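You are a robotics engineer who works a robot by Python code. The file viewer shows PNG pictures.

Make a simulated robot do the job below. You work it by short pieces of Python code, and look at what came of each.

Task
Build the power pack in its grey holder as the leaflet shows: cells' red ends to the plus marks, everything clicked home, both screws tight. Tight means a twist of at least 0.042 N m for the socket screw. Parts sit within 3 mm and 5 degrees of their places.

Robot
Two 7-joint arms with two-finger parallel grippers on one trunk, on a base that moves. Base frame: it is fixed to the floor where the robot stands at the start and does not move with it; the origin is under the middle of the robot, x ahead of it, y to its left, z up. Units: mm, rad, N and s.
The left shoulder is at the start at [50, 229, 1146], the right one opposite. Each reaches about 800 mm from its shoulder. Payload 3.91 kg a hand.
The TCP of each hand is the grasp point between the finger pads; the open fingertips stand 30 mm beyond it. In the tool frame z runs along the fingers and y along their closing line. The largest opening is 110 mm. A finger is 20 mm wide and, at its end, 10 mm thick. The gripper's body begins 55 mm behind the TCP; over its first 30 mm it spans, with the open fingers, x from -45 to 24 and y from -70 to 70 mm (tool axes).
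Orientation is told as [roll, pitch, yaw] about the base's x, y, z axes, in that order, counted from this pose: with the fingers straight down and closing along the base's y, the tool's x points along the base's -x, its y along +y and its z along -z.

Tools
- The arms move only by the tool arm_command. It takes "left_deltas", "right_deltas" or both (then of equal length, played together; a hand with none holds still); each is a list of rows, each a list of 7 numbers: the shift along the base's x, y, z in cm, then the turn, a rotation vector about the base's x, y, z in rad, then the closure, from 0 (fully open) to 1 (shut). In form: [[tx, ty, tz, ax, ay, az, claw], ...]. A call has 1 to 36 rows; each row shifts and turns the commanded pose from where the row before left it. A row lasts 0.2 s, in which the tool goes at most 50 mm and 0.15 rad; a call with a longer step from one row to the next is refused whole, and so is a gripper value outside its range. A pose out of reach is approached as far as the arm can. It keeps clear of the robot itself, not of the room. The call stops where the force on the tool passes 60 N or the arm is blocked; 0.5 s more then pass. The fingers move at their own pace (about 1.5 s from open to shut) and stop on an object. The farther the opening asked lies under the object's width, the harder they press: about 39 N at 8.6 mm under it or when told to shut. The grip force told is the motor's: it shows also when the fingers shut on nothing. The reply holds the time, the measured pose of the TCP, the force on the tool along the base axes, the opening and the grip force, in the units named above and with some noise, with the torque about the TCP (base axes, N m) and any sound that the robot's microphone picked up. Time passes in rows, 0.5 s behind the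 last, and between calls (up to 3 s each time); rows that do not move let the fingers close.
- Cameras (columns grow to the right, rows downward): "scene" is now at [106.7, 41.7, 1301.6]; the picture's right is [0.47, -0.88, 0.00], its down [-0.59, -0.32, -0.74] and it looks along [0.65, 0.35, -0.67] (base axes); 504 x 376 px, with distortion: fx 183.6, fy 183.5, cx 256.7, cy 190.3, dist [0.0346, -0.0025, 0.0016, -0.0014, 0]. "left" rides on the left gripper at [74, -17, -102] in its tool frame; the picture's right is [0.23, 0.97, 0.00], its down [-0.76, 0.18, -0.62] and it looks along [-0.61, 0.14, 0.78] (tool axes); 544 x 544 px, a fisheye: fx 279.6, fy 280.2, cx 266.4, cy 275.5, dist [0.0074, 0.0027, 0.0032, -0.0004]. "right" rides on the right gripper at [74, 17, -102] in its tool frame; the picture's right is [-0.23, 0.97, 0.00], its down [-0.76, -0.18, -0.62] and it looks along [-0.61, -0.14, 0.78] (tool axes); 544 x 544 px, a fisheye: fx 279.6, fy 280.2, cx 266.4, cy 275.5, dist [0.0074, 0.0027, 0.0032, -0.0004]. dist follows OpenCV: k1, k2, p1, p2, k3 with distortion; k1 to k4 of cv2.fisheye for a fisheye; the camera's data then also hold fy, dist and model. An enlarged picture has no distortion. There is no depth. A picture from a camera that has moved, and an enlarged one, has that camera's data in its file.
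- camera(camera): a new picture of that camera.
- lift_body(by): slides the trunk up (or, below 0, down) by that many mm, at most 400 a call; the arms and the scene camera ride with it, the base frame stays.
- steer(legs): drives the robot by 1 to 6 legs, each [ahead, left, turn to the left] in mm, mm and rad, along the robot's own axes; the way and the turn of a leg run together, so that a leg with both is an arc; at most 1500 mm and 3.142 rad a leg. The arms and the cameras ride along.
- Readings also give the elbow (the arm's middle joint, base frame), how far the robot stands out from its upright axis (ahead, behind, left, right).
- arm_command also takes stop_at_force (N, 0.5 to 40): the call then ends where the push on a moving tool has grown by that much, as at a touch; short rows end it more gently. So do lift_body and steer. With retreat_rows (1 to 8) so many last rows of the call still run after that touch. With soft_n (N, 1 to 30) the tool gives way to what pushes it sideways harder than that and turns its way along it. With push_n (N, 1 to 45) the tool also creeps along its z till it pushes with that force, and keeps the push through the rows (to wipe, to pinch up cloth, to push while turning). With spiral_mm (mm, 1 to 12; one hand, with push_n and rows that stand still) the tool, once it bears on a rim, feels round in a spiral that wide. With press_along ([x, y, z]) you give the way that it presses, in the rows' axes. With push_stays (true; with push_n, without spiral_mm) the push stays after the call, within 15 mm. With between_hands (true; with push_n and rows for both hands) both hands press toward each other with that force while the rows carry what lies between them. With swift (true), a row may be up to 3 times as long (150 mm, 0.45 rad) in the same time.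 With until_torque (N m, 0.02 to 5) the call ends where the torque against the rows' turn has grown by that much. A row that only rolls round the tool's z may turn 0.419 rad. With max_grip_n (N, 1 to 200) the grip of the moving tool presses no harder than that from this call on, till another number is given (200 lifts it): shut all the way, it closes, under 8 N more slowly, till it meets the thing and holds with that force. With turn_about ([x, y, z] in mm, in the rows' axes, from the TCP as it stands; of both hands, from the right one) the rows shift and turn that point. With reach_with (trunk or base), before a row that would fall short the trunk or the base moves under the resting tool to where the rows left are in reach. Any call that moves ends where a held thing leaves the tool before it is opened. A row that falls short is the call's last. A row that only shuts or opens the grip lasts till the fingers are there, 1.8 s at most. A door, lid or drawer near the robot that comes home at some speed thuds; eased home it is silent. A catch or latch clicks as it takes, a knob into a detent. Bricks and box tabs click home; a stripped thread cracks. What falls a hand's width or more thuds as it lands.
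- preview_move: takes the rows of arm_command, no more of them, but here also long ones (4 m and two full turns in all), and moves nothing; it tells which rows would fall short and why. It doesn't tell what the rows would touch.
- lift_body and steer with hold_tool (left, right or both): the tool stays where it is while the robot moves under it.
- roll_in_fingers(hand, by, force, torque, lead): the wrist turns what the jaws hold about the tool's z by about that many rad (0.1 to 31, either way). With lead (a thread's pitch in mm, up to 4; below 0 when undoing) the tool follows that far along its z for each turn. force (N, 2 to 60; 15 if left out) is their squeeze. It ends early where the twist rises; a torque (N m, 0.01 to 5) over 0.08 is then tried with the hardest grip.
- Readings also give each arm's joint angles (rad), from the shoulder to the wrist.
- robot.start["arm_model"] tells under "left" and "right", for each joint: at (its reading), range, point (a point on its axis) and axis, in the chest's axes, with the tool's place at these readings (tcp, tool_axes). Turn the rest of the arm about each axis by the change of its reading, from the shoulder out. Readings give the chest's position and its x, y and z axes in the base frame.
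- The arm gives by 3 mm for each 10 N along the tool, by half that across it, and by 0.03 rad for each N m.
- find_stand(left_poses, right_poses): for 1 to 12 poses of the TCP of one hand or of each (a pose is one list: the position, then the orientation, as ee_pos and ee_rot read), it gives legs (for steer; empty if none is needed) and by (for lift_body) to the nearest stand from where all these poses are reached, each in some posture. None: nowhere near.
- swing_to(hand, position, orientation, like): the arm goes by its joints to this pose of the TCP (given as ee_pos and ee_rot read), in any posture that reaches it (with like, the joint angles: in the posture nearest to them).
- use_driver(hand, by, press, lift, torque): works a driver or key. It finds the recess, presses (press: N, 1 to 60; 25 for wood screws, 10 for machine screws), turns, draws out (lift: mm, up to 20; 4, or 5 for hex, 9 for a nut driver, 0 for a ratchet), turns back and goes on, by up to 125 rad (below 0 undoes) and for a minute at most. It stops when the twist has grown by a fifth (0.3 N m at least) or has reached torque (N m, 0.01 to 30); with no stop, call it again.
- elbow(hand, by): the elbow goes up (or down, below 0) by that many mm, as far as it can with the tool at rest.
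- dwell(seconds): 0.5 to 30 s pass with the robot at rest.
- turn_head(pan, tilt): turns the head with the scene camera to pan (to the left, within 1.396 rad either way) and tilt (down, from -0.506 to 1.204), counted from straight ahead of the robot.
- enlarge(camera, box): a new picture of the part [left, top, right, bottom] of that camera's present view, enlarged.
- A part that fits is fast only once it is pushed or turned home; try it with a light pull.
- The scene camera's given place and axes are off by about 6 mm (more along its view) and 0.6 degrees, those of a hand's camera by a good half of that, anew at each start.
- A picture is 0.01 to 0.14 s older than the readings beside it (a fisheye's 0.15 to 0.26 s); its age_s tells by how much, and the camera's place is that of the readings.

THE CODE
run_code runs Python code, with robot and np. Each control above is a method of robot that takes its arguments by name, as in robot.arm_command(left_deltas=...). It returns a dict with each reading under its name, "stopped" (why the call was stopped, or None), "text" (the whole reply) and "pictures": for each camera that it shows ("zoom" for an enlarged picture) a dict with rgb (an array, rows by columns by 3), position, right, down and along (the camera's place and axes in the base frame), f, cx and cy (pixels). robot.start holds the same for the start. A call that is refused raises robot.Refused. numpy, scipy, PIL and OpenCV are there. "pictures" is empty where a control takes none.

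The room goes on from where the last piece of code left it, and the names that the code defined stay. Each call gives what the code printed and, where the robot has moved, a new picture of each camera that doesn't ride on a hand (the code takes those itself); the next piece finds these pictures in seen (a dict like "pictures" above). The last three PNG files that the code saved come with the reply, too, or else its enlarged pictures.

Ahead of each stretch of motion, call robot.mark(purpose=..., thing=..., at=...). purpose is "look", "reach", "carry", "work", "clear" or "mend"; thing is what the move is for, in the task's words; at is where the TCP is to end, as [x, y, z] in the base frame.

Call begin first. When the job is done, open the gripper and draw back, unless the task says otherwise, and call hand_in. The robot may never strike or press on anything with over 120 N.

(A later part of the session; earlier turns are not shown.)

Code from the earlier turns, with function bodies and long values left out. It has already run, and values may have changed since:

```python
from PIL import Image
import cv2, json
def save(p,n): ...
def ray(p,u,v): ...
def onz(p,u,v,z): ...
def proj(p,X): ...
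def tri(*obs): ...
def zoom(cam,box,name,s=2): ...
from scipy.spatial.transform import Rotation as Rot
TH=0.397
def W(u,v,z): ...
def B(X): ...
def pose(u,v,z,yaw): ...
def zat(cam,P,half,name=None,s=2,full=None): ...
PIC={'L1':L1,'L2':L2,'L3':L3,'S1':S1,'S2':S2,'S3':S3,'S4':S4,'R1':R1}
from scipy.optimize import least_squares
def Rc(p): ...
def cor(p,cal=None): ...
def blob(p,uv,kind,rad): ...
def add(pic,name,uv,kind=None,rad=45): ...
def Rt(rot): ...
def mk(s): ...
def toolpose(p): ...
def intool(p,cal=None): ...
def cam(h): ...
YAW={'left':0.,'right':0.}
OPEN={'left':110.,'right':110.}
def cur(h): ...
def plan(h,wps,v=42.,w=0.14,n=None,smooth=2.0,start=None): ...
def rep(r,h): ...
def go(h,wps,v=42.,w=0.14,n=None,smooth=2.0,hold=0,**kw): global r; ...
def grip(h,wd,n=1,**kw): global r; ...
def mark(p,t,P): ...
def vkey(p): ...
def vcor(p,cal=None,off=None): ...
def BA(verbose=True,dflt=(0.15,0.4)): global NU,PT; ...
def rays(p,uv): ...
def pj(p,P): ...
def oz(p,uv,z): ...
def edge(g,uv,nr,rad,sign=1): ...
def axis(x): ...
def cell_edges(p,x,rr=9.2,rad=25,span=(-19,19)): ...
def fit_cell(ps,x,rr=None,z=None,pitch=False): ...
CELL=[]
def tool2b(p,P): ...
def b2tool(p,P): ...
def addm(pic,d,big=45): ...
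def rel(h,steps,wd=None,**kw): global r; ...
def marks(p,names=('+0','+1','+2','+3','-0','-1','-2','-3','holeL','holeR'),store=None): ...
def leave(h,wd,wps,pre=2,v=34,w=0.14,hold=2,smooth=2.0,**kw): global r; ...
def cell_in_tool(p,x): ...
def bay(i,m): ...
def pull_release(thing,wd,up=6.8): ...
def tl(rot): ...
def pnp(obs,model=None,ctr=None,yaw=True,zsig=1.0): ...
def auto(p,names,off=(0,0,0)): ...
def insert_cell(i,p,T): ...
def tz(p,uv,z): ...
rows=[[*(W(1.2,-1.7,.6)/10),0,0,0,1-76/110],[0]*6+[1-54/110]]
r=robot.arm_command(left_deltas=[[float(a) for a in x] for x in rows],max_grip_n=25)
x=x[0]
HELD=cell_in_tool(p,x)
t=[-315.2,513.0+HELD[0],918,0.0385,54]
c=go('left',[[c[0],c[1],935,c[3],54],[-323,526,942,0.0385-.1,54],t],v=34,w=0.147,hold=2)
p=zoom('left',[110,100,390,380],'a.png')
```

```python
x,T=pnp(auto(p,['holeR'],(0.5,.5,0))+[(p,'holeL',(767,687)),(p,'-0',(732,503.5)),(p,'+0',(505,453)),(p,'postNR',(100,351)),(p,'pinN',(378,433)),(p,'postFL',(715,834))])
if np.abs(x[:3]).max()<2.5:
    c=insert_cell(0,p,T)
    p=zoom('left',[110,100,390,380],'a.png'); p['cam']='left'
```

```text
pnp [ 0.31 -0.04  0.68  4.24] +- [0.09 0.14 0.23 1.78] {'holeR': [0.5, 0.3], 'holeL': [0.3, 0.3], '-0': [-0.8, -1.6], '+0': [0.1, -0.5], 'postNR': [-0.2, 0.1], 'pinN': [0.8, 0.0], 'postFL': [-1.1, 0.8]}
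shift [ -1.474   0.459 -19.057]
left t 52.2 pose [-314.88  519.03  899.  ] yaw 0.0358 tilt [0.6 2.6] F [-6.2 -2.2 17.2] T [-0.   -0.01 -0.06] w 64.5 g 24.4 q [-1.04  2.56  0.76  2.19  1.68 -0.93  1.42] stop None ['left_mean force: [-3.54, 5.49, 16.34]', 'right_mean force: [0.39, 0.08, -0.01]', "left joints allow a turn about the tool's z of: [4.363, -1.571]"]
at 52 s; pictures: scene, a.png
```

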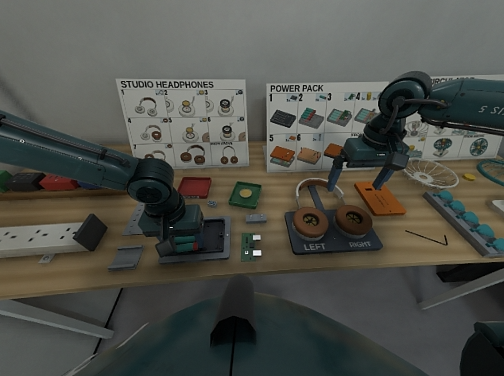

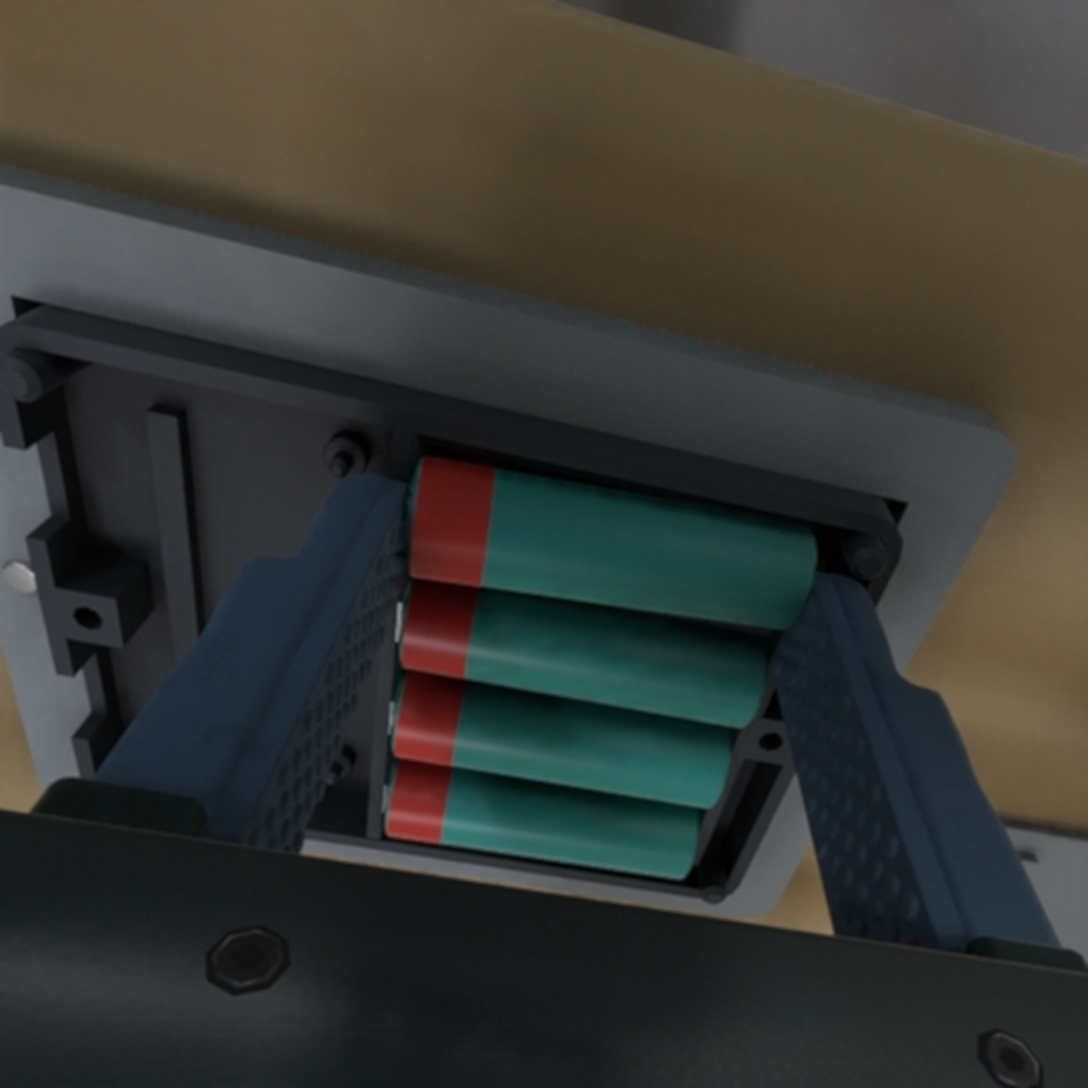

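```python
p1=zoom('left',[130,180,360,330],'a.png'); p1['cam']='left'
p2=zoom('left',[165,185,260,280],'b.png'); p2['cam']='left'
s=zat('scene',(-300,520,868),30,'c.png')
x,T=pnp(auto(p,['holeR'],(0.5,.5,0))+[(p,'holeL',(771,741)),(p,'postNR',(17,381)),(p,'pinN',(338,467)),(p,'postFL',(712,895))])
print(fit_cell([cor(p1)],[c[0],513,867,0.038,0.05],rr=9.15,pitch=True))
```

```text
pnp [ 1.2  -0.54  0.22  0.58] +- [0.11 0.15 0.22 1.77] {'holeR': [0.6, -0.4], 'holeL': [-0.2, 0.3], 'postNR': [-1.4, -0.3], 'pinN': [0.6, 1.7], 'postFL': [0.1, -1.0]}
(array([-314.882,  514.092,  866.987,   -0.111,    0.33 ]), np.float64(9.15), 0.049)
at 52 s; pictures: a.png, b.png, c.png
```

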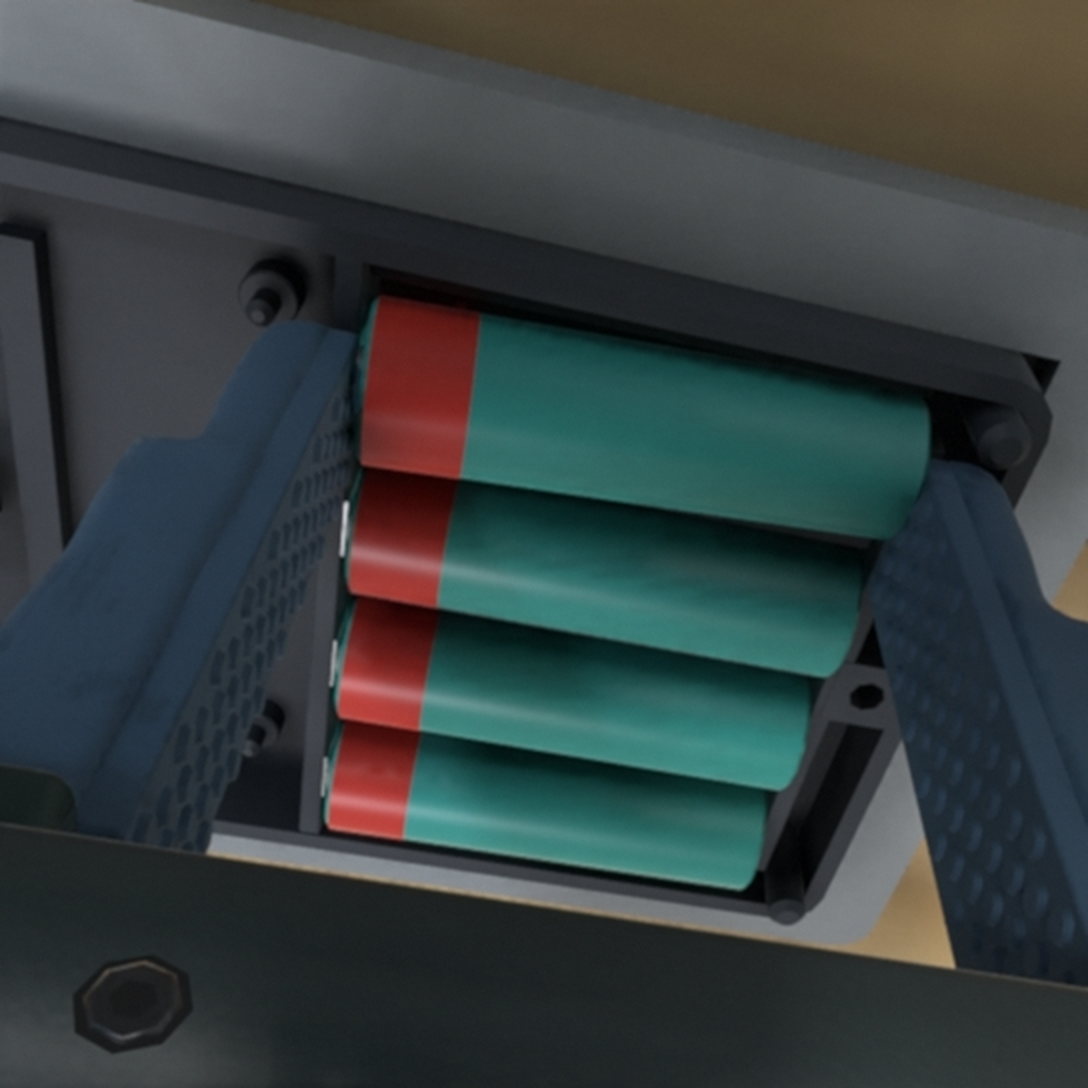

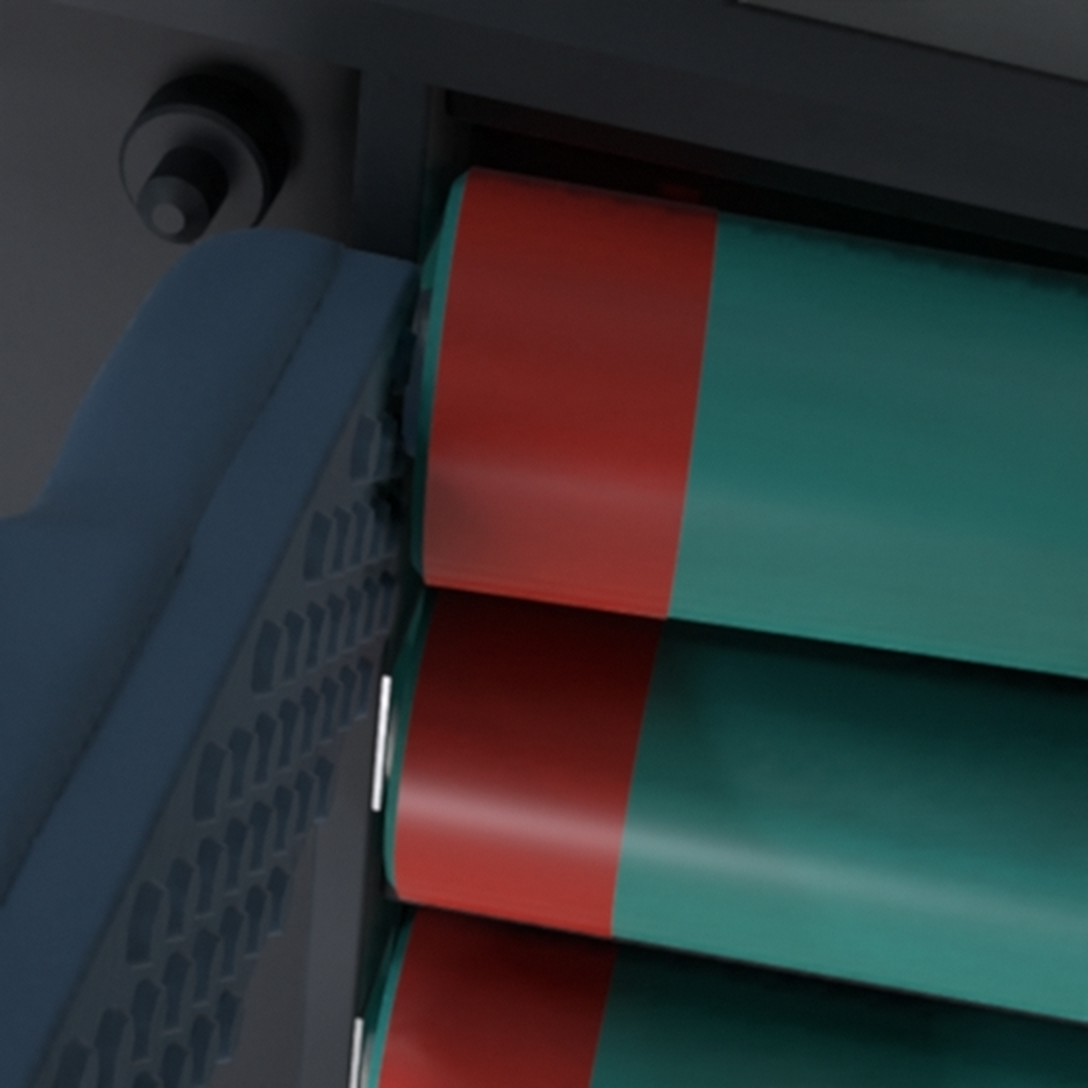

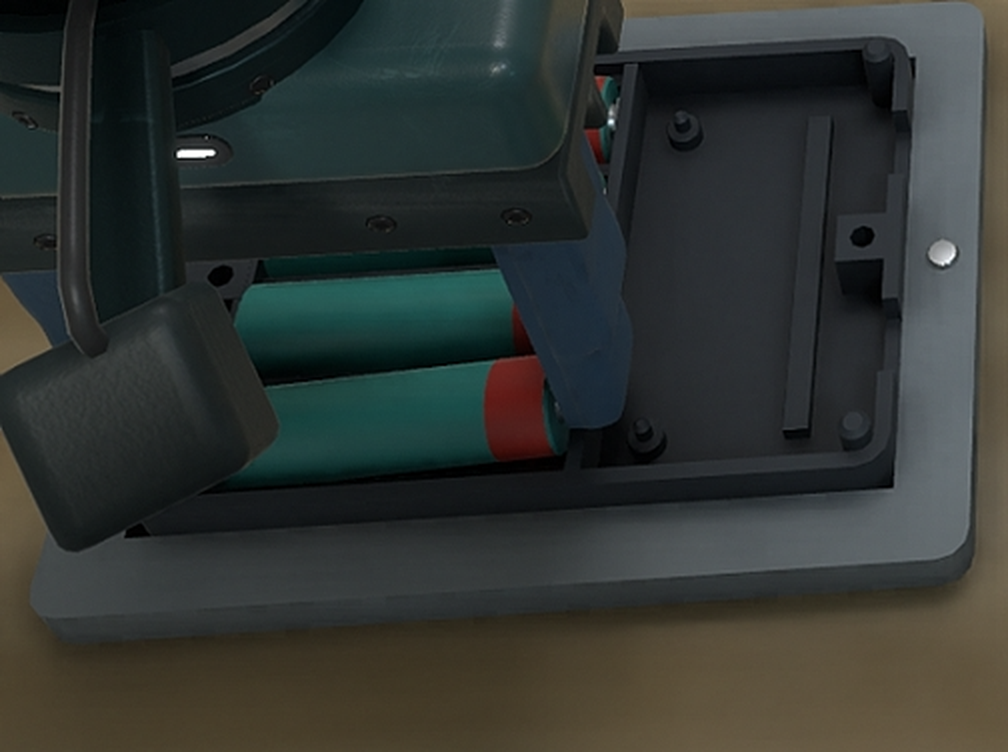

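```python
mark('mend','cell',[c[0],c[1]-5.5,904.5])
k=lambda w:1-w/110
def rows_(steps): return [[float(a) for a in [*(W(*s[:3])/10),0,0,0,np.clip(1-s[3]/110,0,1)]] for s in steps]
r=robot.arm_command(left_deltas=rows_([(0,0,5,54),(0,0,0,74),(0,0,9,74),(0.2,-3,9,74),(0,-2.5,1,60),(0,0,0,40),(0,0,0,40)])); OPEN['left']=40; c=rep(r,'left')
p=zoom('left',[110,100,390,380],'a.png'); p['cam']='left'
s=zat('scene',(-300,520,868),30,'c.png')
```

```text
left t 54.8 pose [-315.08  513.03  917.93] yaw 0.0393 tilt [2.8 1.1] F [ 0.2 -0.6  0.5] T [0.   0.01 0.  ] w 40.3 g 0.1 q [-1.    2.53  0.79  2.22  1.72 -0.97  1.42] stop None ['left_mean force: [0.15, 0.02, 0.04]', 'right_mean force: [0.22, 0.47, -0.52]', "left joints allow a turn about the tool's z of: [4.363, -1.571]"]
at 55 s; pictures: scene, a.png, c.png
```

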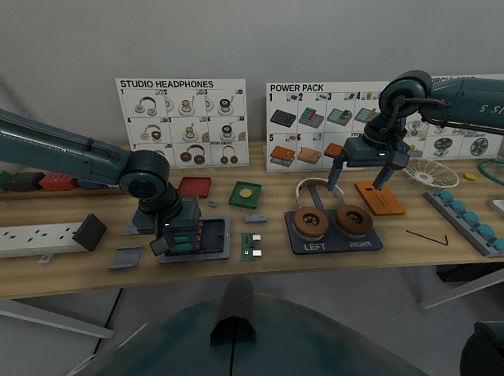

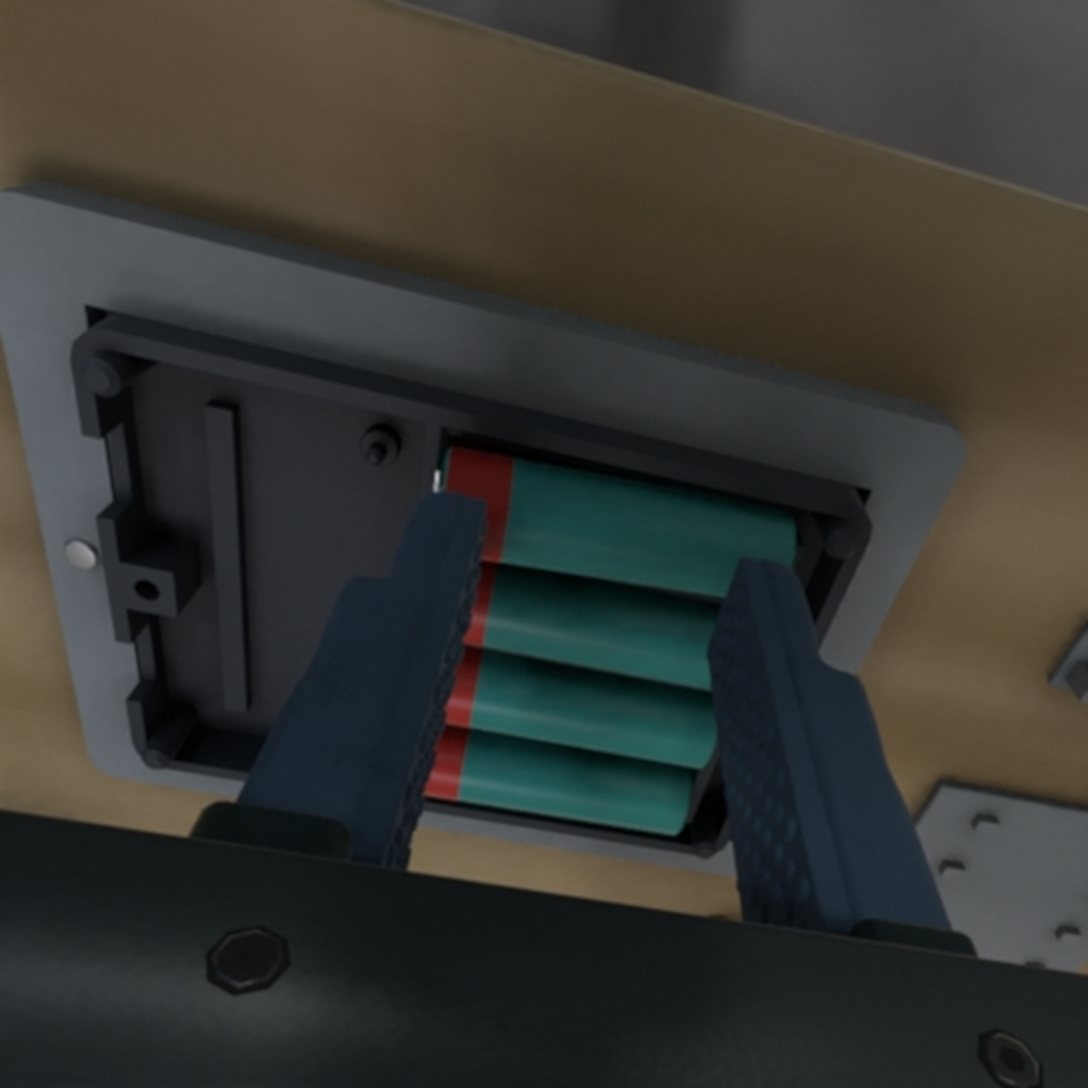

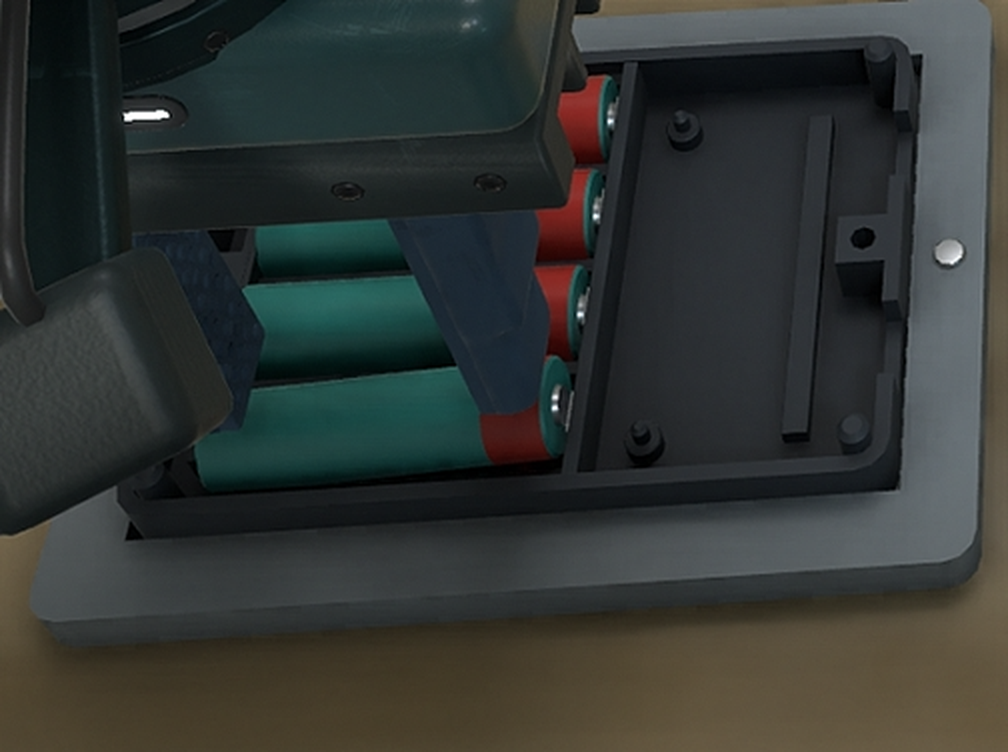

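```python
mark('work','cell',[c[0],c[1],904.5])
c=rel('left',[(0,0,-4.5),(0,0,-3.5)]+[(0,0,-2)]*6+[(0,0,0)]*2,stop_at_force=30)
p=zoom('left',[110,100,390,380],'a.png'); p['cam']='left'
s=zat('scene',(-300,520,868),30,'c.png')
```

```text
left t 57.0 pose [-312.81  513.95  905.29] yaw 0.0369 tilt [9.1 0.7] F [-1.1 -0.6 19.5] T [-0.04 -0.02  0.05] w 40.8 g 1.3 q [-1.03  2.55  0.77  2.22  1.67 -0.94  1.44] stop None ['left_mean force: [-0.45, 0.75, 18.05]', 'right_mean force: [-0.17, 0.51, -0.09]', "left joints allow a turn about the tool's z of: [4.363, -1.571]", 'heard: snap']
at 57 s; pictures: scene, a.png, c.png
```

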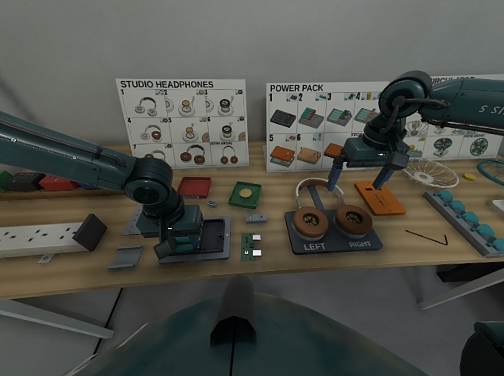

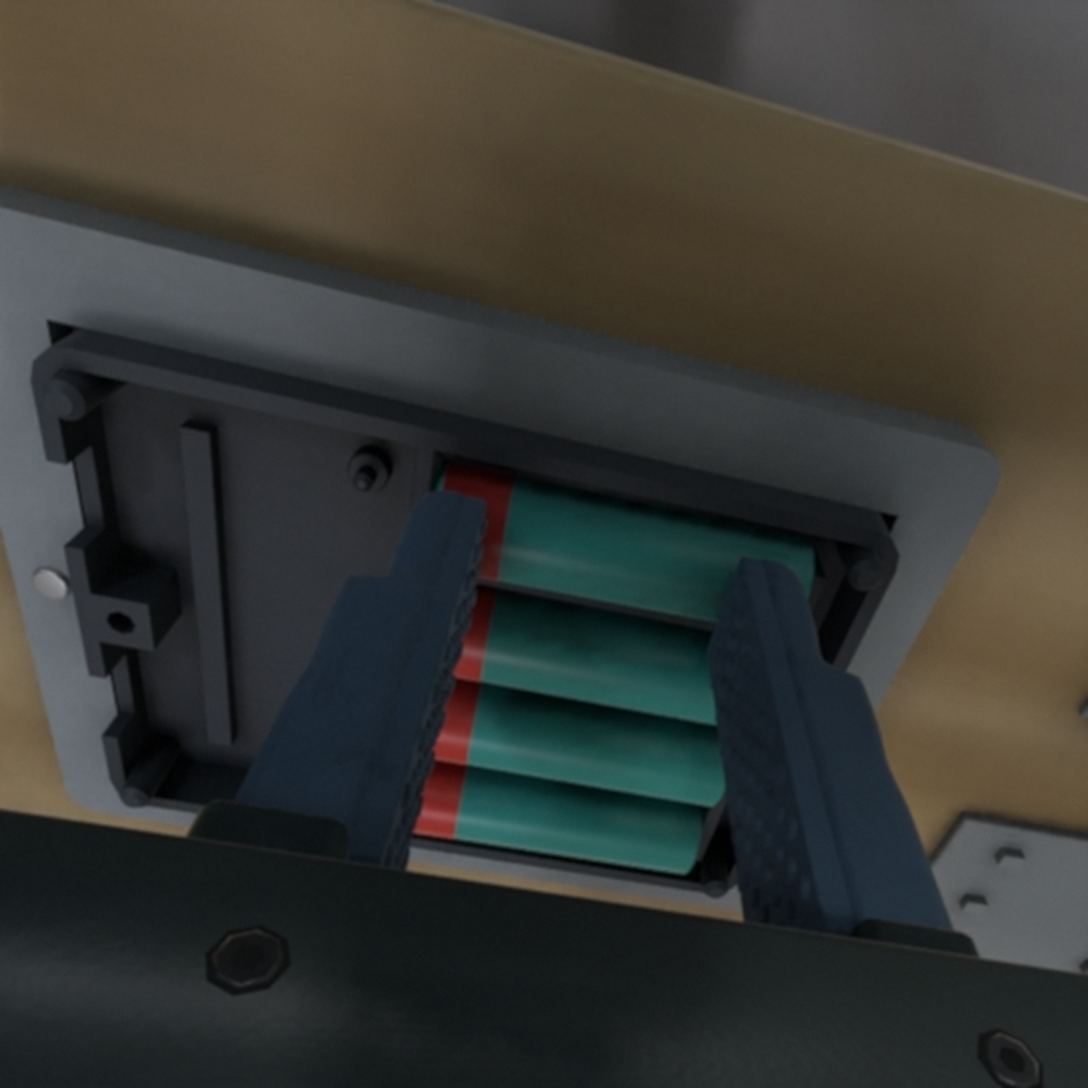

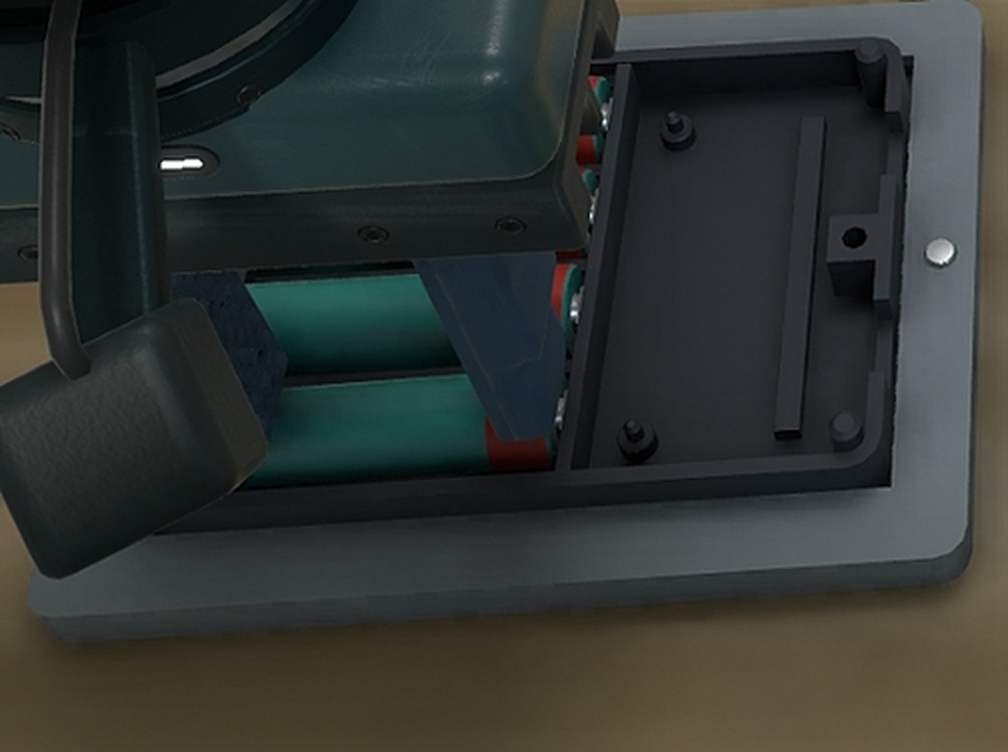

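```python
addm('S2board',{'bhF':(361,423),'bFL':(338,403),'bFR':(519,401),'scrL':(457,170),'scrR':(604,161),'sw':(405,648),'uN1':(598,699),'uN2':(491,700),'uN3':(490,632),'uN4':(596,631),'uF1':(588,489),'uF2':(488,490),'uF3':(488,432),'uF4':(586,431),'hsR':(148,422)},26)
BA(dflt=(0.7,0.3))
def boxl(c,sx,sy,z0,z1,yaw=0):
    R=Rot.from_rotvec([0,0,yaw]).as_matrix(); q=[np.array([c[0],c[1],0])+R@[a*sx/2,b*sy/2,0] for a,b in((-1,-1),(1,-1),(1,1),(-1,1),(-1,-1))]
    return [np.array(q)+[0,0,z0],np.array(q)+[0,0,z1]]+[np.array([a+[0,0,z0],a+[0,0,z1]]) for a in q[:4]]
def circ(c,rr,n=33): a=np.linspace(0,2*np.pi,n); return np.array(c)+rr*np.c_[np.cos(a),np.sin(a),0*a]
def ov(q,lines,P,half,size=540,gamma=0.55,col=(255,0,255)):
    c=pj(q,P)[0]; h=max(np.linalg.norm(pj(q,np.array(P)+d)[0]-c) for d in([half,0,0],[0,half,0])); s=size/(2*h)
    M=np.array([[s,0,size/2-s*c[0]],[0,s,size/2-s*c[1]]])
    im=cv2.warpAffine((255*(q['rgb']/255.)**gamma).astype(np.uint8),M,(size,size),flags=cv2.INTER_CUBIC)
    for l in lines:
        uv=pj(q,l)*s+M[:,2]; cv2.polylines(im,[(uv*16).astype(np.int32)],False,col,1,cv2.LINE_AA,4)
    return im
def grid(ims,name,cols=3):
    while len(ims)%cols: ims=ims+[np.zeros_like(ims[0])]
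    Image.fromarray(np.vstack([np.hstack(ims[i:i+cols]) for i in range(0,len(ims),cols)])).save(name)
BC=np.mean([PT[n] for n in('bNL','bNR','bFL','bFR')],0); BY=-np.arctan2(*(PT['bhF']-PT['bhN'])[:2]); print(BC,BY)
def bl(x,y,z=0): return BC+Rot.from_rotvec([0,0,BY]).apply([x,y,z])
def tobl(P): return Rot.from_rotvec([0,0,-BY]).apply(np.array(P)-BC)
print({n:tobl(PT[n]).round(2).tolist() for n in PT if n[0] in 'bu' or n=='sw'})
zb=BC[2]
L=boxl(bl(9,0),12,12,zb,zb+8,BY)+boxl(bl(-4,17),4.6,16,zb,zb+5,BY)+boxl(bl(-4,-19),7.5,7.5,zb,zb+3.5,BY)+[circ(bl(-4,-19,8.5),1.7)]
grid([ov(vcor(PIC[k]),L,bl(3,0,3),30) for k in('L2','R1board','R2board','L4c','S2board','R0board')],'a.png')
```

```text
cost 142.9 nu [-0.167  0.595 -0.027] [0.072 0.34  0.494]
left [ 3.01 -1.75  7.5  -0.5   0.25 -3.09] +- [0.26 0.4  0.98 1.51 1.54 0.79]
right [ 0.23 -0.36 -2.7   0.61 -3.93  3.2 ] +- [0.32 0.47 1.01 2.15 1.78 0.9 ]
scene [  2.58  -3.39  -4.28   4.96   3.9  -15.53] +- [1.23 1.46 1.45 2.3  1.84 1.28]
 view L1 [-0.19 -0.05 -0.51] [-0.  -0.   0.1]
 view R1shell [-1.96  0.36 -0.28] [0.8 1.8 1.3]
 view L1shell [-1.44  1.65  1.85] [-7.5  3.   2.6]
 view S1 [0.01 0.05 0.17] [ 0. -0.  0.]
 view S2shell [ 0.03 -0.08 -0.25] [1.6 0.7 0.2]
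 view L2shellb [-0.32  0.03  1.  ] [ 0.  -0.   0.1]
 view R2board [ 0.24 -0.7  -0.77] [-0. -0.  0.]
 view L4 [0.49 0.69 0.24] [ 0.1  0.1 -0.2]
[[-0.2, 1.0, -0.1, -1.4], [0.9, -0.8, -1.2, 0.8], [-0.8, -0.8, 0.6, 0.0], [-0.3, 0.9, 0.6, 0.1], [1.2, 1.1, -0.3, -1.0], [0.2, -0.2, -0.2, 0.1]]
{'L1': 0.8, 'R1shell': 0.84, 'L1shell': 0.84, 'S1': 0.74, 'L2': 0.57, 'R1board': 0.67, 'S3': 0.95, 'FR2': 0.27, 'S2shell': 0.83, 'L3': 1.02, 'S2': 0.64, 'L2shellb': 1.34, 'R2board': 0.99, 'L2cells': 0.4, 'L1cells': 0.52, 'S2cells': 0.58, 'L4': 0.92, 'L4b': 0.82, 'L4c': 1.0, 'S2board': 0.52}
[('R1shell', 'postNR', [0.4, 4.4]), ('L2shellb', 'bFL', [-5.4, 0.7]), ('R2board', 'uF1', [4.8, 1.6])]
+0 -292.75 514.77 856.44; +1 -293.61 537.10 856.45; +2 -294.50 559.41 856.44; +3 -295.35 581.74 856.43; -0 -337.82 513.02 856.45; -1 -338.76 535.28 856.43; -2 -339.64 557.52 856.43; -3 -340.49 579.74 856.42; bFL -177.65 560.67 850.47; bFR -139.54 560.17 850.57; bNL -178.83 480.50 850.44; bNR -140.92 479.96 850.58; bhF -172.67 555.52 850.44; bhN -173.67 485.39 850.44; cap -384.89 645.20 866.34; cm0 -348.75 512.72 868.39; cm1 -349.27 534.71 868.82; cm2 -349.78 556.64 869.74; cm3 -351.33 579.83 867.93; cp0 -282.70 515.25 868.30; cp1 -283.40 537.42 868.45; cp2 -284.25 559.58 868.52; cp3 -285.14 581.69 868.62; disp -271.25 663.77 864.85; e0 -429.12 586.15 861.95; e1 -429.95 623.86 861.86; e2 -430.96 661.80 862.54; e3 -432.65 700.60 862.85; holeL -356.48 545.87 869.01; holeR -231.22 550.53 868.99; hsL -372.09 545.23 860.69; hsR -215.72 551.02 860.92; pinF -272.44 583.03 865.10; pinN -270.44 514.10 863.67; postFL -358.75 588.35 872.84; postFR -231.85 593.06 872.67; postNL -355.58 503.13 873.25; postNR -228.34 508.10 873.23; rkFR -425.89 717.68 853.22; rkNL -500.33 566.67 851.50; rkNR -421.14 569.98 850.51; scrL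 -151.70 603.68 873.59; scrR -119.66 604.86 873.80; sw -163.47 501.27 859.01; uF1 -126.28 535.26 857.00; uF2 -146.70 535.46 857.18; uF3 -146.53 548.88 857.55; uF4 -125.88 548.67 857.25; uN1 -126.76 491.07 857.01; uN2 -147.15 491.20 857.41; uN3 -147.05 504.96 857.42; uN4 -126.50 504.74 857.09
[-159.235  520.327  850.513] -0.014283132735446081
{'bhN': [-13.94, -35.14, -0.08], 'bhF': [-13.94, 35.0, -0.08], 'bNL': [-19.02, -40.1, -0.07], 'bNR': [18.89, -40.1, 0.07], 'bFL': [-18.99, 40.08, -0.04], 'bFR': [19.12, 40.12, 0.05], 'sw': [-3.97, -19.11, 8.5], 'uN1': [32.89, -28.8, 6.5], 'uN2': [12.5, -28.95, 6.9], 'uN3': [12.4, -15.19, 6.91], 'uN4': [32.96, -15.12, 6.58], 'uF1': [32.73, 15.4, 6.49], 'uF2': [12.32, 15.31, 6.66], 'uF3': [12.29, 28.73, 7.04], 'uF4': [32.94, 28.81, 6.74]}
at 57 s; pictures: a.png
```

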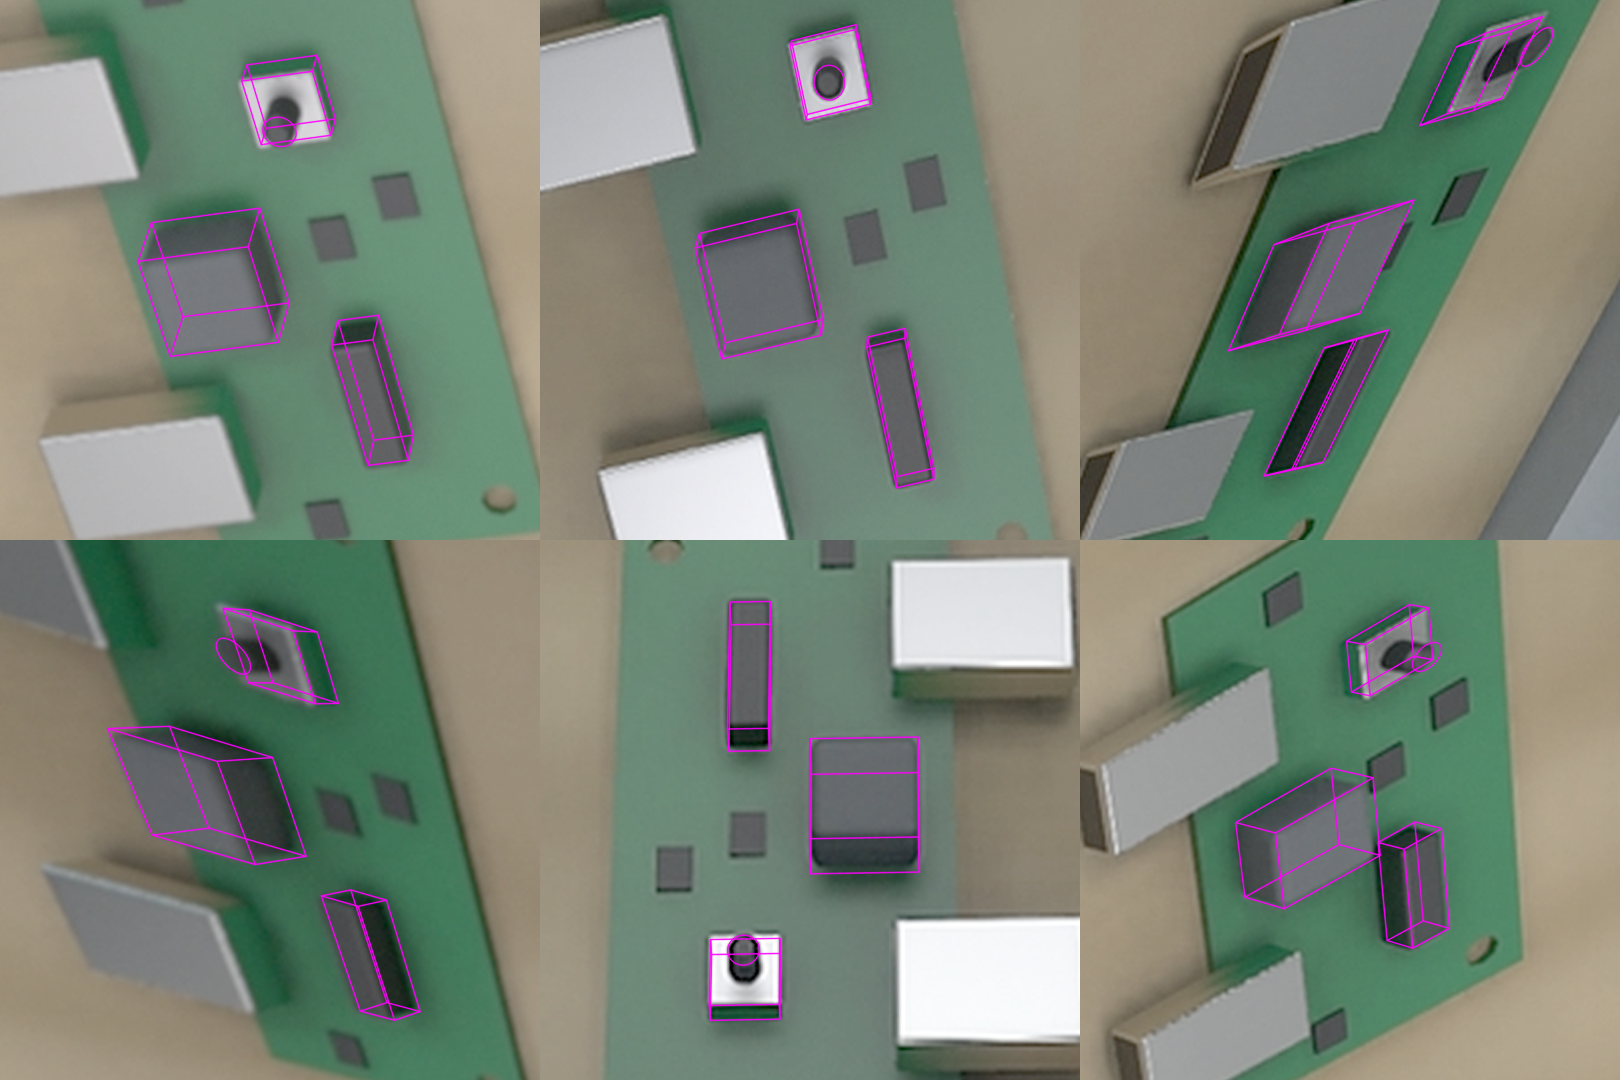

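```python
g=bl(11,0); YB=BY-np.pi/2; print(g)
c=cur('left')
wps=[[c[0],c[1],935,c[3],45],[g[0]-8,g[1],935,YB+.05,70],[g[0],g[1],905,YB,70],[g[0],g[1],882,YB,70]]
rows,_=plan('left',wps,v=36,w=0.147)
print(len(rows),robot.preview_move(left_deltas=rows)['text'])
AM=robot.start['arm_model']
def fk(h,q):
    m=AM[h]; R=np.eye(3); t=np.zeros(3); pts=[]
    for i in range(7):
        a=np.array(m['axis'][i]); P=np.array(m['point'][i]); pts.append(R@P+t)
        Ri=Rot.from_rotvec(a/np.linalg.norm(a)*(q[i]-m['at'][i])).as_matrix(); t=R@(P-Ri@P)+t; R=R@Ri
    C=np.array(r['chest axes']).T; o=np.array(r['chest position'])
    return B(o+C@(R@np.array(m['tcp'])+t)),C@R@np.array(m['tool_axes']).T,B(o+C@pts[3])
print(fk('left',r['left_joint angles']),B(r['left_elbow']))
def ik(h,P,yaw,q0,ez):
    Rg=Rt([0,0,TH+yaw])
    def res(q):
        t,R,e=fk(h,q); return np.r_[t-P,300*Rot.from_matrix(R@Rg.T).as_rotvec(),e[2]-ez]
    s=least_squares(res,q0); return s.x.round(2),round(s.cost,2),fk(h,s.x)[2].round(0)
for ez in(1320,1290,1260,1230,1200,1170,1140,1110):
    print(ez,ik('left',[g[0],g[1],882],YB,np.array(r['left_joint angles'])-[0,0,0,0,0,0,1.3],ez),ik('left',[-246,549,893],YB,np.array(r['left_joint angles'])-[0,0,0,0,0,0,1.3],ez)[0])
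```

```text
[-148.236  520.17   850.513]
16 left hand would fall short: row 5, 6, 7, 8, 9, 10, 11, 12, 13, 14, 15, 16 (row 5: joint 1, 2 at its end (1 is at the shoulder); short by 4.0 mm and 0.017 rad; another posture of the arm reaches the last pose; with reach_with the robot looks for a place from which the rows are in reach)
(array([-313.426,  514.786,  904.135]), array([[-0.907, -0.421,  0.008],
       [-0.421,  0.907,  0.005],
       [-0.009,  0.001, -1.   ]]), array([-549.513,  451.598, 1269.434])) [-549.143  451.222 1269.   ]
1320 (array([-0.9 ,  3.36,  0.67,  1.88,  2.35, -0.55, -0.28]), np.float64(0.0), array([-308.,  462., 1320.])) [-0.92  3.02  0.59  1.99  2.1  -0.63 -0.34]
1290 (array([-1.04,  3.21,  0.81,  1.88,  2.03, -0.73, -0.07]), np.float64(0.0), array([-353.,  491., 1290.])) [-1.03  2.88  0.73  1.99  1.91 -0.79 -0.23]
1260 (array([-1.15,  3.11,  0.92,  1.88,  1.86, -0.87,  0.01]), np.float64(0.0), array([-382.,  506., 1260.])) [-1.13  2.79  0.86  1.99  1.79 -0.93 -0.18]
1230 (array([-1.26,  3.04,  1.03,  1.88,  1.75, -1.  ,  0.05]), np.float64(0.0), array([-404.,  516., 1230.])) [-1.24  2.71  0.98  1.99  1.69 -1.05 -0.15]
1200 (array([-1.37,  2.98,  1.13,  1.88,  1.65, -1.12,  0.07]), np.float64(0.0), array([-420.,  522., 1200.])) [-1.35  2.66  1.11  1.99  1.62 -1.17 -0.14]
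1170 (array([-1.47,  2.94,  1.23,  1.88,  1.57, -1.24,  0.07]), np.float64(0.0), array([-432.,  524., 1170.])) [-1.46  2.61  1.24  1.99  1.55 -1.28 -0.14]
1140 (array([-1.57,  2.91,  1.34,  1.88,  1.5 , -1.35,  0.07]), np.float64(0.0), array([-441.,  524., 1140.])) [-1.58  2.59  1.37  1.99  1.48 -1.39 -0.15]
1110 (array([-1.68,  2.89,  1.44,  1.88,  1.42, -1.45,  0.05]), np.float64(0.0), array([-446.,  521., 1110.])) [-1.7   2.57  1.5   1.99  1.42 -1.49 -0.16]
at 57 s; pictures: scene
```

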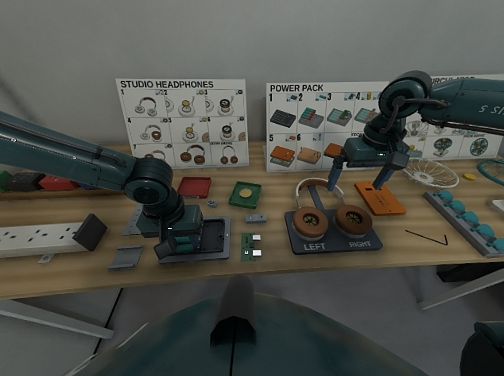

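```python
qa=np.array(r['left_joint angles'])
for P0,P1,e0,e1 in(([-313,514,1000],[-148,520,1000],1300,1250),([-313,514,1000],[-148,520,1000],1300,1180)):
    q0=ik('left',P0,0.04,qa,e0)[0]
    q1=ik('left',P1,YB,np.array([1.9,0.1,-2.1,1.9,1.75,-1.0,0.05]),e1); print(q0,q1)
    for s in np.linspace(0,1,9):
        t,R,e=fk('left',q0+(q1[0]-q0)*s); print(round(s,2),t.round(0),B(R[:,2]).round(2),e.round(0))
for P,y in(([-385,645,890],0),([-261,529,900],0),([-271,664,890],0),([-356,546,915],0),([-120,604,902],0),([-148,520,882],YB)):
    print(P,[ik('left',P,y,np.array([1.9,0.1,-2.1,1.9,1.75,-1.0,1.0]),e)[0] for e in(1230,1170)])
for P,y in(([-294,548,905],-1.53),([255,655,885],0)):
    print(P,[ik('right',P,y,np.array([1.9,0.1,-1.9,1.5,-1.3,1.4,-1.0]),e)[:2] for e in(1230,1170)])
```

```text
[-0.85  2.45  0.94  2.22  1.95 -1.17  1.3 ] (array([ 1.93,  0.24, -1.78,  1.9 ,  1.87, -1.35, -0.  ]), np.float64(0.0), array([-442.,  505., 1250.]))
0.0 [-312.  513. 1001.] [-0.  0. -1.] [-573.  412. 1301.]
0.12 [-422.  545. 1037.] [ 0.03  0.12 -0.99] [-636.  320. 1300.]
0.25 [-488.  543. 1041.] [ 0.18  0.19 -0.97] [-679.  251. 1246.]
0.38 [-490.  545. 1018.] [ 0.4   0.22 -0.89] [-697.  233. 1163.]
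0.5 [-429.  562. 1000.] [ 0.61  0.17 -0.78] [-688.  272. 1089.]
0.62 [-328.  572. 1006.] [ 0.71  0.02 -0.7 ] [-653.  351. 1055.]
0.75 [-226.  555. 1021.] [ 0.64 -0.15 -0.75] [-596.  437. 1078.]
0.88 [-160.  525. 1018.] [ 0.39 -0.18 -0.9 ] [-524.  496. 1152.]
1.0 [-149.  520. 1000.] [ 0. -0. -1.] [-443.  505. 1249.]
[-0.85  2.45  0.94  2.22  1.95 -1.17  1.3 ] (array([ 1.68,  0.26, -1.54,  1.9 ,  1.69, -1.6 ,  0.05]), np.float64(0.0), array([-448.,  520., 1180.]))
0.0 [-312.  513. 1001.] [-0.  0. -1.] [-573.  412. 1301.]
0.12 [-423.  544. 1034.] [-0.    0.11 -0.99] [-636.  325. 1297.]
0.25 [-495.  540. 1036.] [ 0.11  0.16 -0.98] [-678.  258. 1246.]
0.38 [-507.  536. 1009.] [ 0.3   0.17 -0.94] [-696.  234. 1165.]
0.5 [-459.  549.  981.] [ 0.49  0.13 -0.86] [-689.  263. 1087.]
0.62 [-369.  564.  976.] [ 0.6   0.01 -0.8 ] [-656.  333. 1040.]
0.75 [-268.  560.  989.] [ 0.55 -0.13 -0.82] [-601.  418. 1043.]
0.88 [-188.  537. 1001.] [ 0.34 -0.17 -0.93] [-530.  489. 1095.]
1.0 [-150.  520.  998.] [-0.01  0.   -1.  ] [-449.  520. 1179.]
[-385, 645, 890] [array([ 1.96,  0.65, -2.35,  1.7 ,  1.85, -1.03,  0.84]), array([ 1.71,  0.78, -1.97,  1.7 ,  1.63, -1.26,  0.88])]
[-261, 529, 900] [array([ 1.92,  0.5 , -2.14,  2.09,  1.65, -1.08,  1.48]), array([ 1.69,  0.6 , -1.89,  2.09,  1.53, -1.3 ,  1.48])]
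[-271, 664, 890] [array([ 1.9 ,  0.33, -2.28,  1.54,  1.96, -1.02,  0.98]), array([ 1.68,  0.46, -1.94,  1.54,  1.69, -1.26,  1.04])]
[-356, 546, 915] [array([ 2.01,  0.81, -2.23,  2.12,  1.66, -1.13,  1.19]), array([ 1.72,  0.91, -1.89,  2.12,  1.55, -1.35,  1.2 ])]
[-120, 604, 902] [array([ 1.88,  0.  , -2.13,  1.51,  1.97, -1.07,  1.31]), array([ 1.67,  0.1 , -1.86,  1.51,  1.69, -1.3 ,  1.37])]
[-148, 520, 882] [array([ 1.88,  0.1 , -2.12,  1.88,  1.75, -1.  ,  0.05]), array([ 1.67,  0.2 , -1.91,  1.88,  1.57, -1.24,  0.07])]
[-294, 548, 905] [(array([ 1.9 , -0.27, -2.08,  1.4 , -1.1 ,  1.07, -0.15]), np.float64(0.0)), (array([ 1.67, -0.18, -1.84,  1.4 , -1.42,  1.31, -0.07]), np.float64(0.0))]
[255, 655, 885] [(array([ 5.24,  2.24, -5.78,  1.48, -1.13,  1.  , -2.87]), np.float64(0.0)), (array([ 4.93,  2.06, -5.25,  1.48, -1.43,  1.24, -2.79]), np.float64(0.0))]
at 57 s; pictures: none, as the robot has not moved
```

```python
mark('clear','cell',[-318,514,975])
c=go('left',[[-315,514,925,0.038,45],[-318,514,975,0.0,70]],v=36,smooth=1.5)
print(ik('left',[g[0],g[1],970],YB,np.array([1.9,0.1,-2.1,1.9,1.75,-1.0,0.05]),1235))
ql=ik('left',[g[0],g[1],970],YB,np.array([1.9,0.1,-2.1,1.9,1.75,-1.0,0.05]),1235)[0]
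mark('reach','board',[g[0],g[1],970])
try:
    r=robot.swing_to(hand='left',position=[float(a) for a in W(g[0],g[1],970)],orientation=[0,0,float(TH+YB)],like=[float(a) for a in ql]); YAW['left']=YB; c=rep(r,'left')
except robot.Refused as e: print('refused',e)
s=zat('scene',(-293,545,865),65,'a.png')
```

```text
left t 58.2 pose [-318.94  513.72  967.62] yaw 0.0080 tilt [-9.3  0.1] F [ 0.1 -0.2 -0.2] T [ 0.03 -0.04  0.  ] w 70.3 g 0.1 q [-0.88  2.48  0.84  2.23  1.88 -1.07  1.28] stop None ["left joints allow a turn about the tool's z of: [4.363, -1.745]"]
(array([ 1.88,  0.23, -1.83,  1.91,  1.81, -1.3 ,  0.02]), np.float64(0.0), array([-439.,  509., 1235.]))
refused it found no way there; nothing moved
at 58 s; pictures: scene, a.png
```

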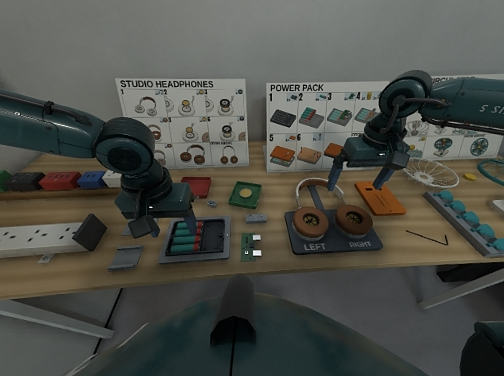

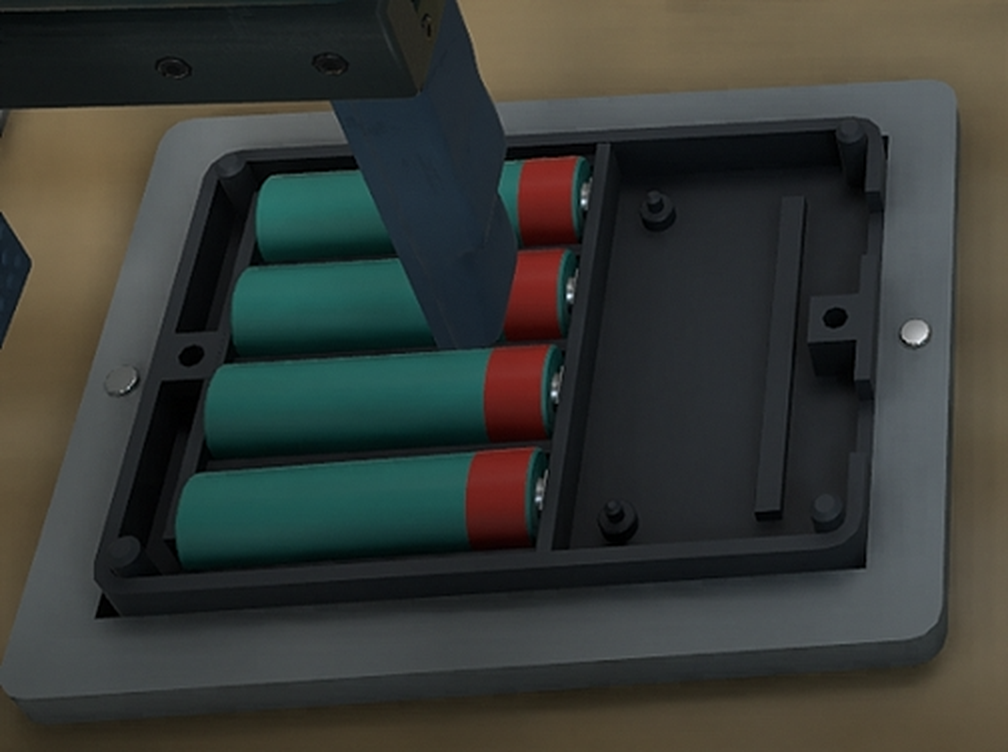

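```python
qa=np.array(r['left_joint angles'])
def dev(qa,qb):
    P=np.array([fk('left',qa+(qb-qa)*s)[0] for s in np.linspace(0,1,21)]); a,b=P[0],P[-1]
    t=np.clip((P-a)@(b-a)/((b-a)@(b-a)),0,1); return round(np.linalg.norm(P-a-t[:,None]*(b-a),axis=1).max()),round(min(a[2],b[2])-P[:,2].min())
for z in(970,1000):
  for e in(1310,1280,1250,1220,1180):
    qb=ik('left',[g[0],g[1],z],YB,np.array([1.9,0.1,-2.1,1.9,1.75,-1.0,0.05]),e)[0]; print(z,e,qb,dev(qa,qb))
```

```text
970 1310 [ 2.16  0.11 -2.1   1.91  2.06 -1.02 -0.1 ] (176, 0)
970 1280 [ 2.05  0.17 -1.99  1.91  1.94 -1.13 -0.04] (183, 0)
970 1250 [ 1.94  0.21 -1.88  1.91  1.85 -1.25  0.  ] (188, 0)
970 1220 [ 1.83  0.24 -1.78  1.91  1.77 -1.36  0.03] (193, 9)
970 1180 [ 1.69  0.26 -1.64  1.91  1.67 -1.5   0.05] (198, 21)
1000 1310 [ 2.16  0.16 -2.01  1.9   2.07 -1.13 -0.1 ] (181, 0)
1000 1280 [ 2.04  0.21 -1.89  1.9   1.96 -1.24 -0.05] (187, 0)
1000 1250 [ 1.93  0.24 -1.78  1.9   1.87 -1.35 -0.  ] (192, 0)
1000 1220 [ 1.82  0.26 -1.68  1.9   1.79 -1.46  0.02] (195, 0)
1000 1180 [ 1.68  0.26 -1.54  1.9   1.69 -1.6   0.05] (200, 9)
at 58 s; pictures: none, as the robot has not moved
```

```python
done=False
for yaw_,e in((YB,1310),(YB,1340),(YB,None),(YB+0.8,1310),(0,1310),(0,None)):
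    ql=None if e is None else [float(a) for a in ik('left',[g[0],g[1],970],yaw_,np.array([2.1,0.1,-2.1,1.9,2.0,-1.0,yaw_-YB]),e)[0]]
    try:
        r=robot.swing_to(hand='left',position=[float(a) for a in W(g[0],g[1],970)],orientation=[0,0,float(TH+yaw_)],**({'like':ql} if ql else {})); YAW['left']=yaw_; print(yaw_,e); c=rep(r,'left'); done=True; break
    except robot.Refused as ex: print('refused',yaw_,e,ex)
```

```text
refused -1.5850794595303426 1310 it found no way there; nothing moved
refused -1.5850794595303426 1340 it found no way there; nothing moved
refused -1.5850794595303426 None it found no way there; nothing moved
refused -0.7850794595303425 1310 it found no way there; nothing moved
refused 0 1310 it found no way there; nothing moved
refused 0 None it found no way there; nothing moved
at 58 s; pictures: scene
```

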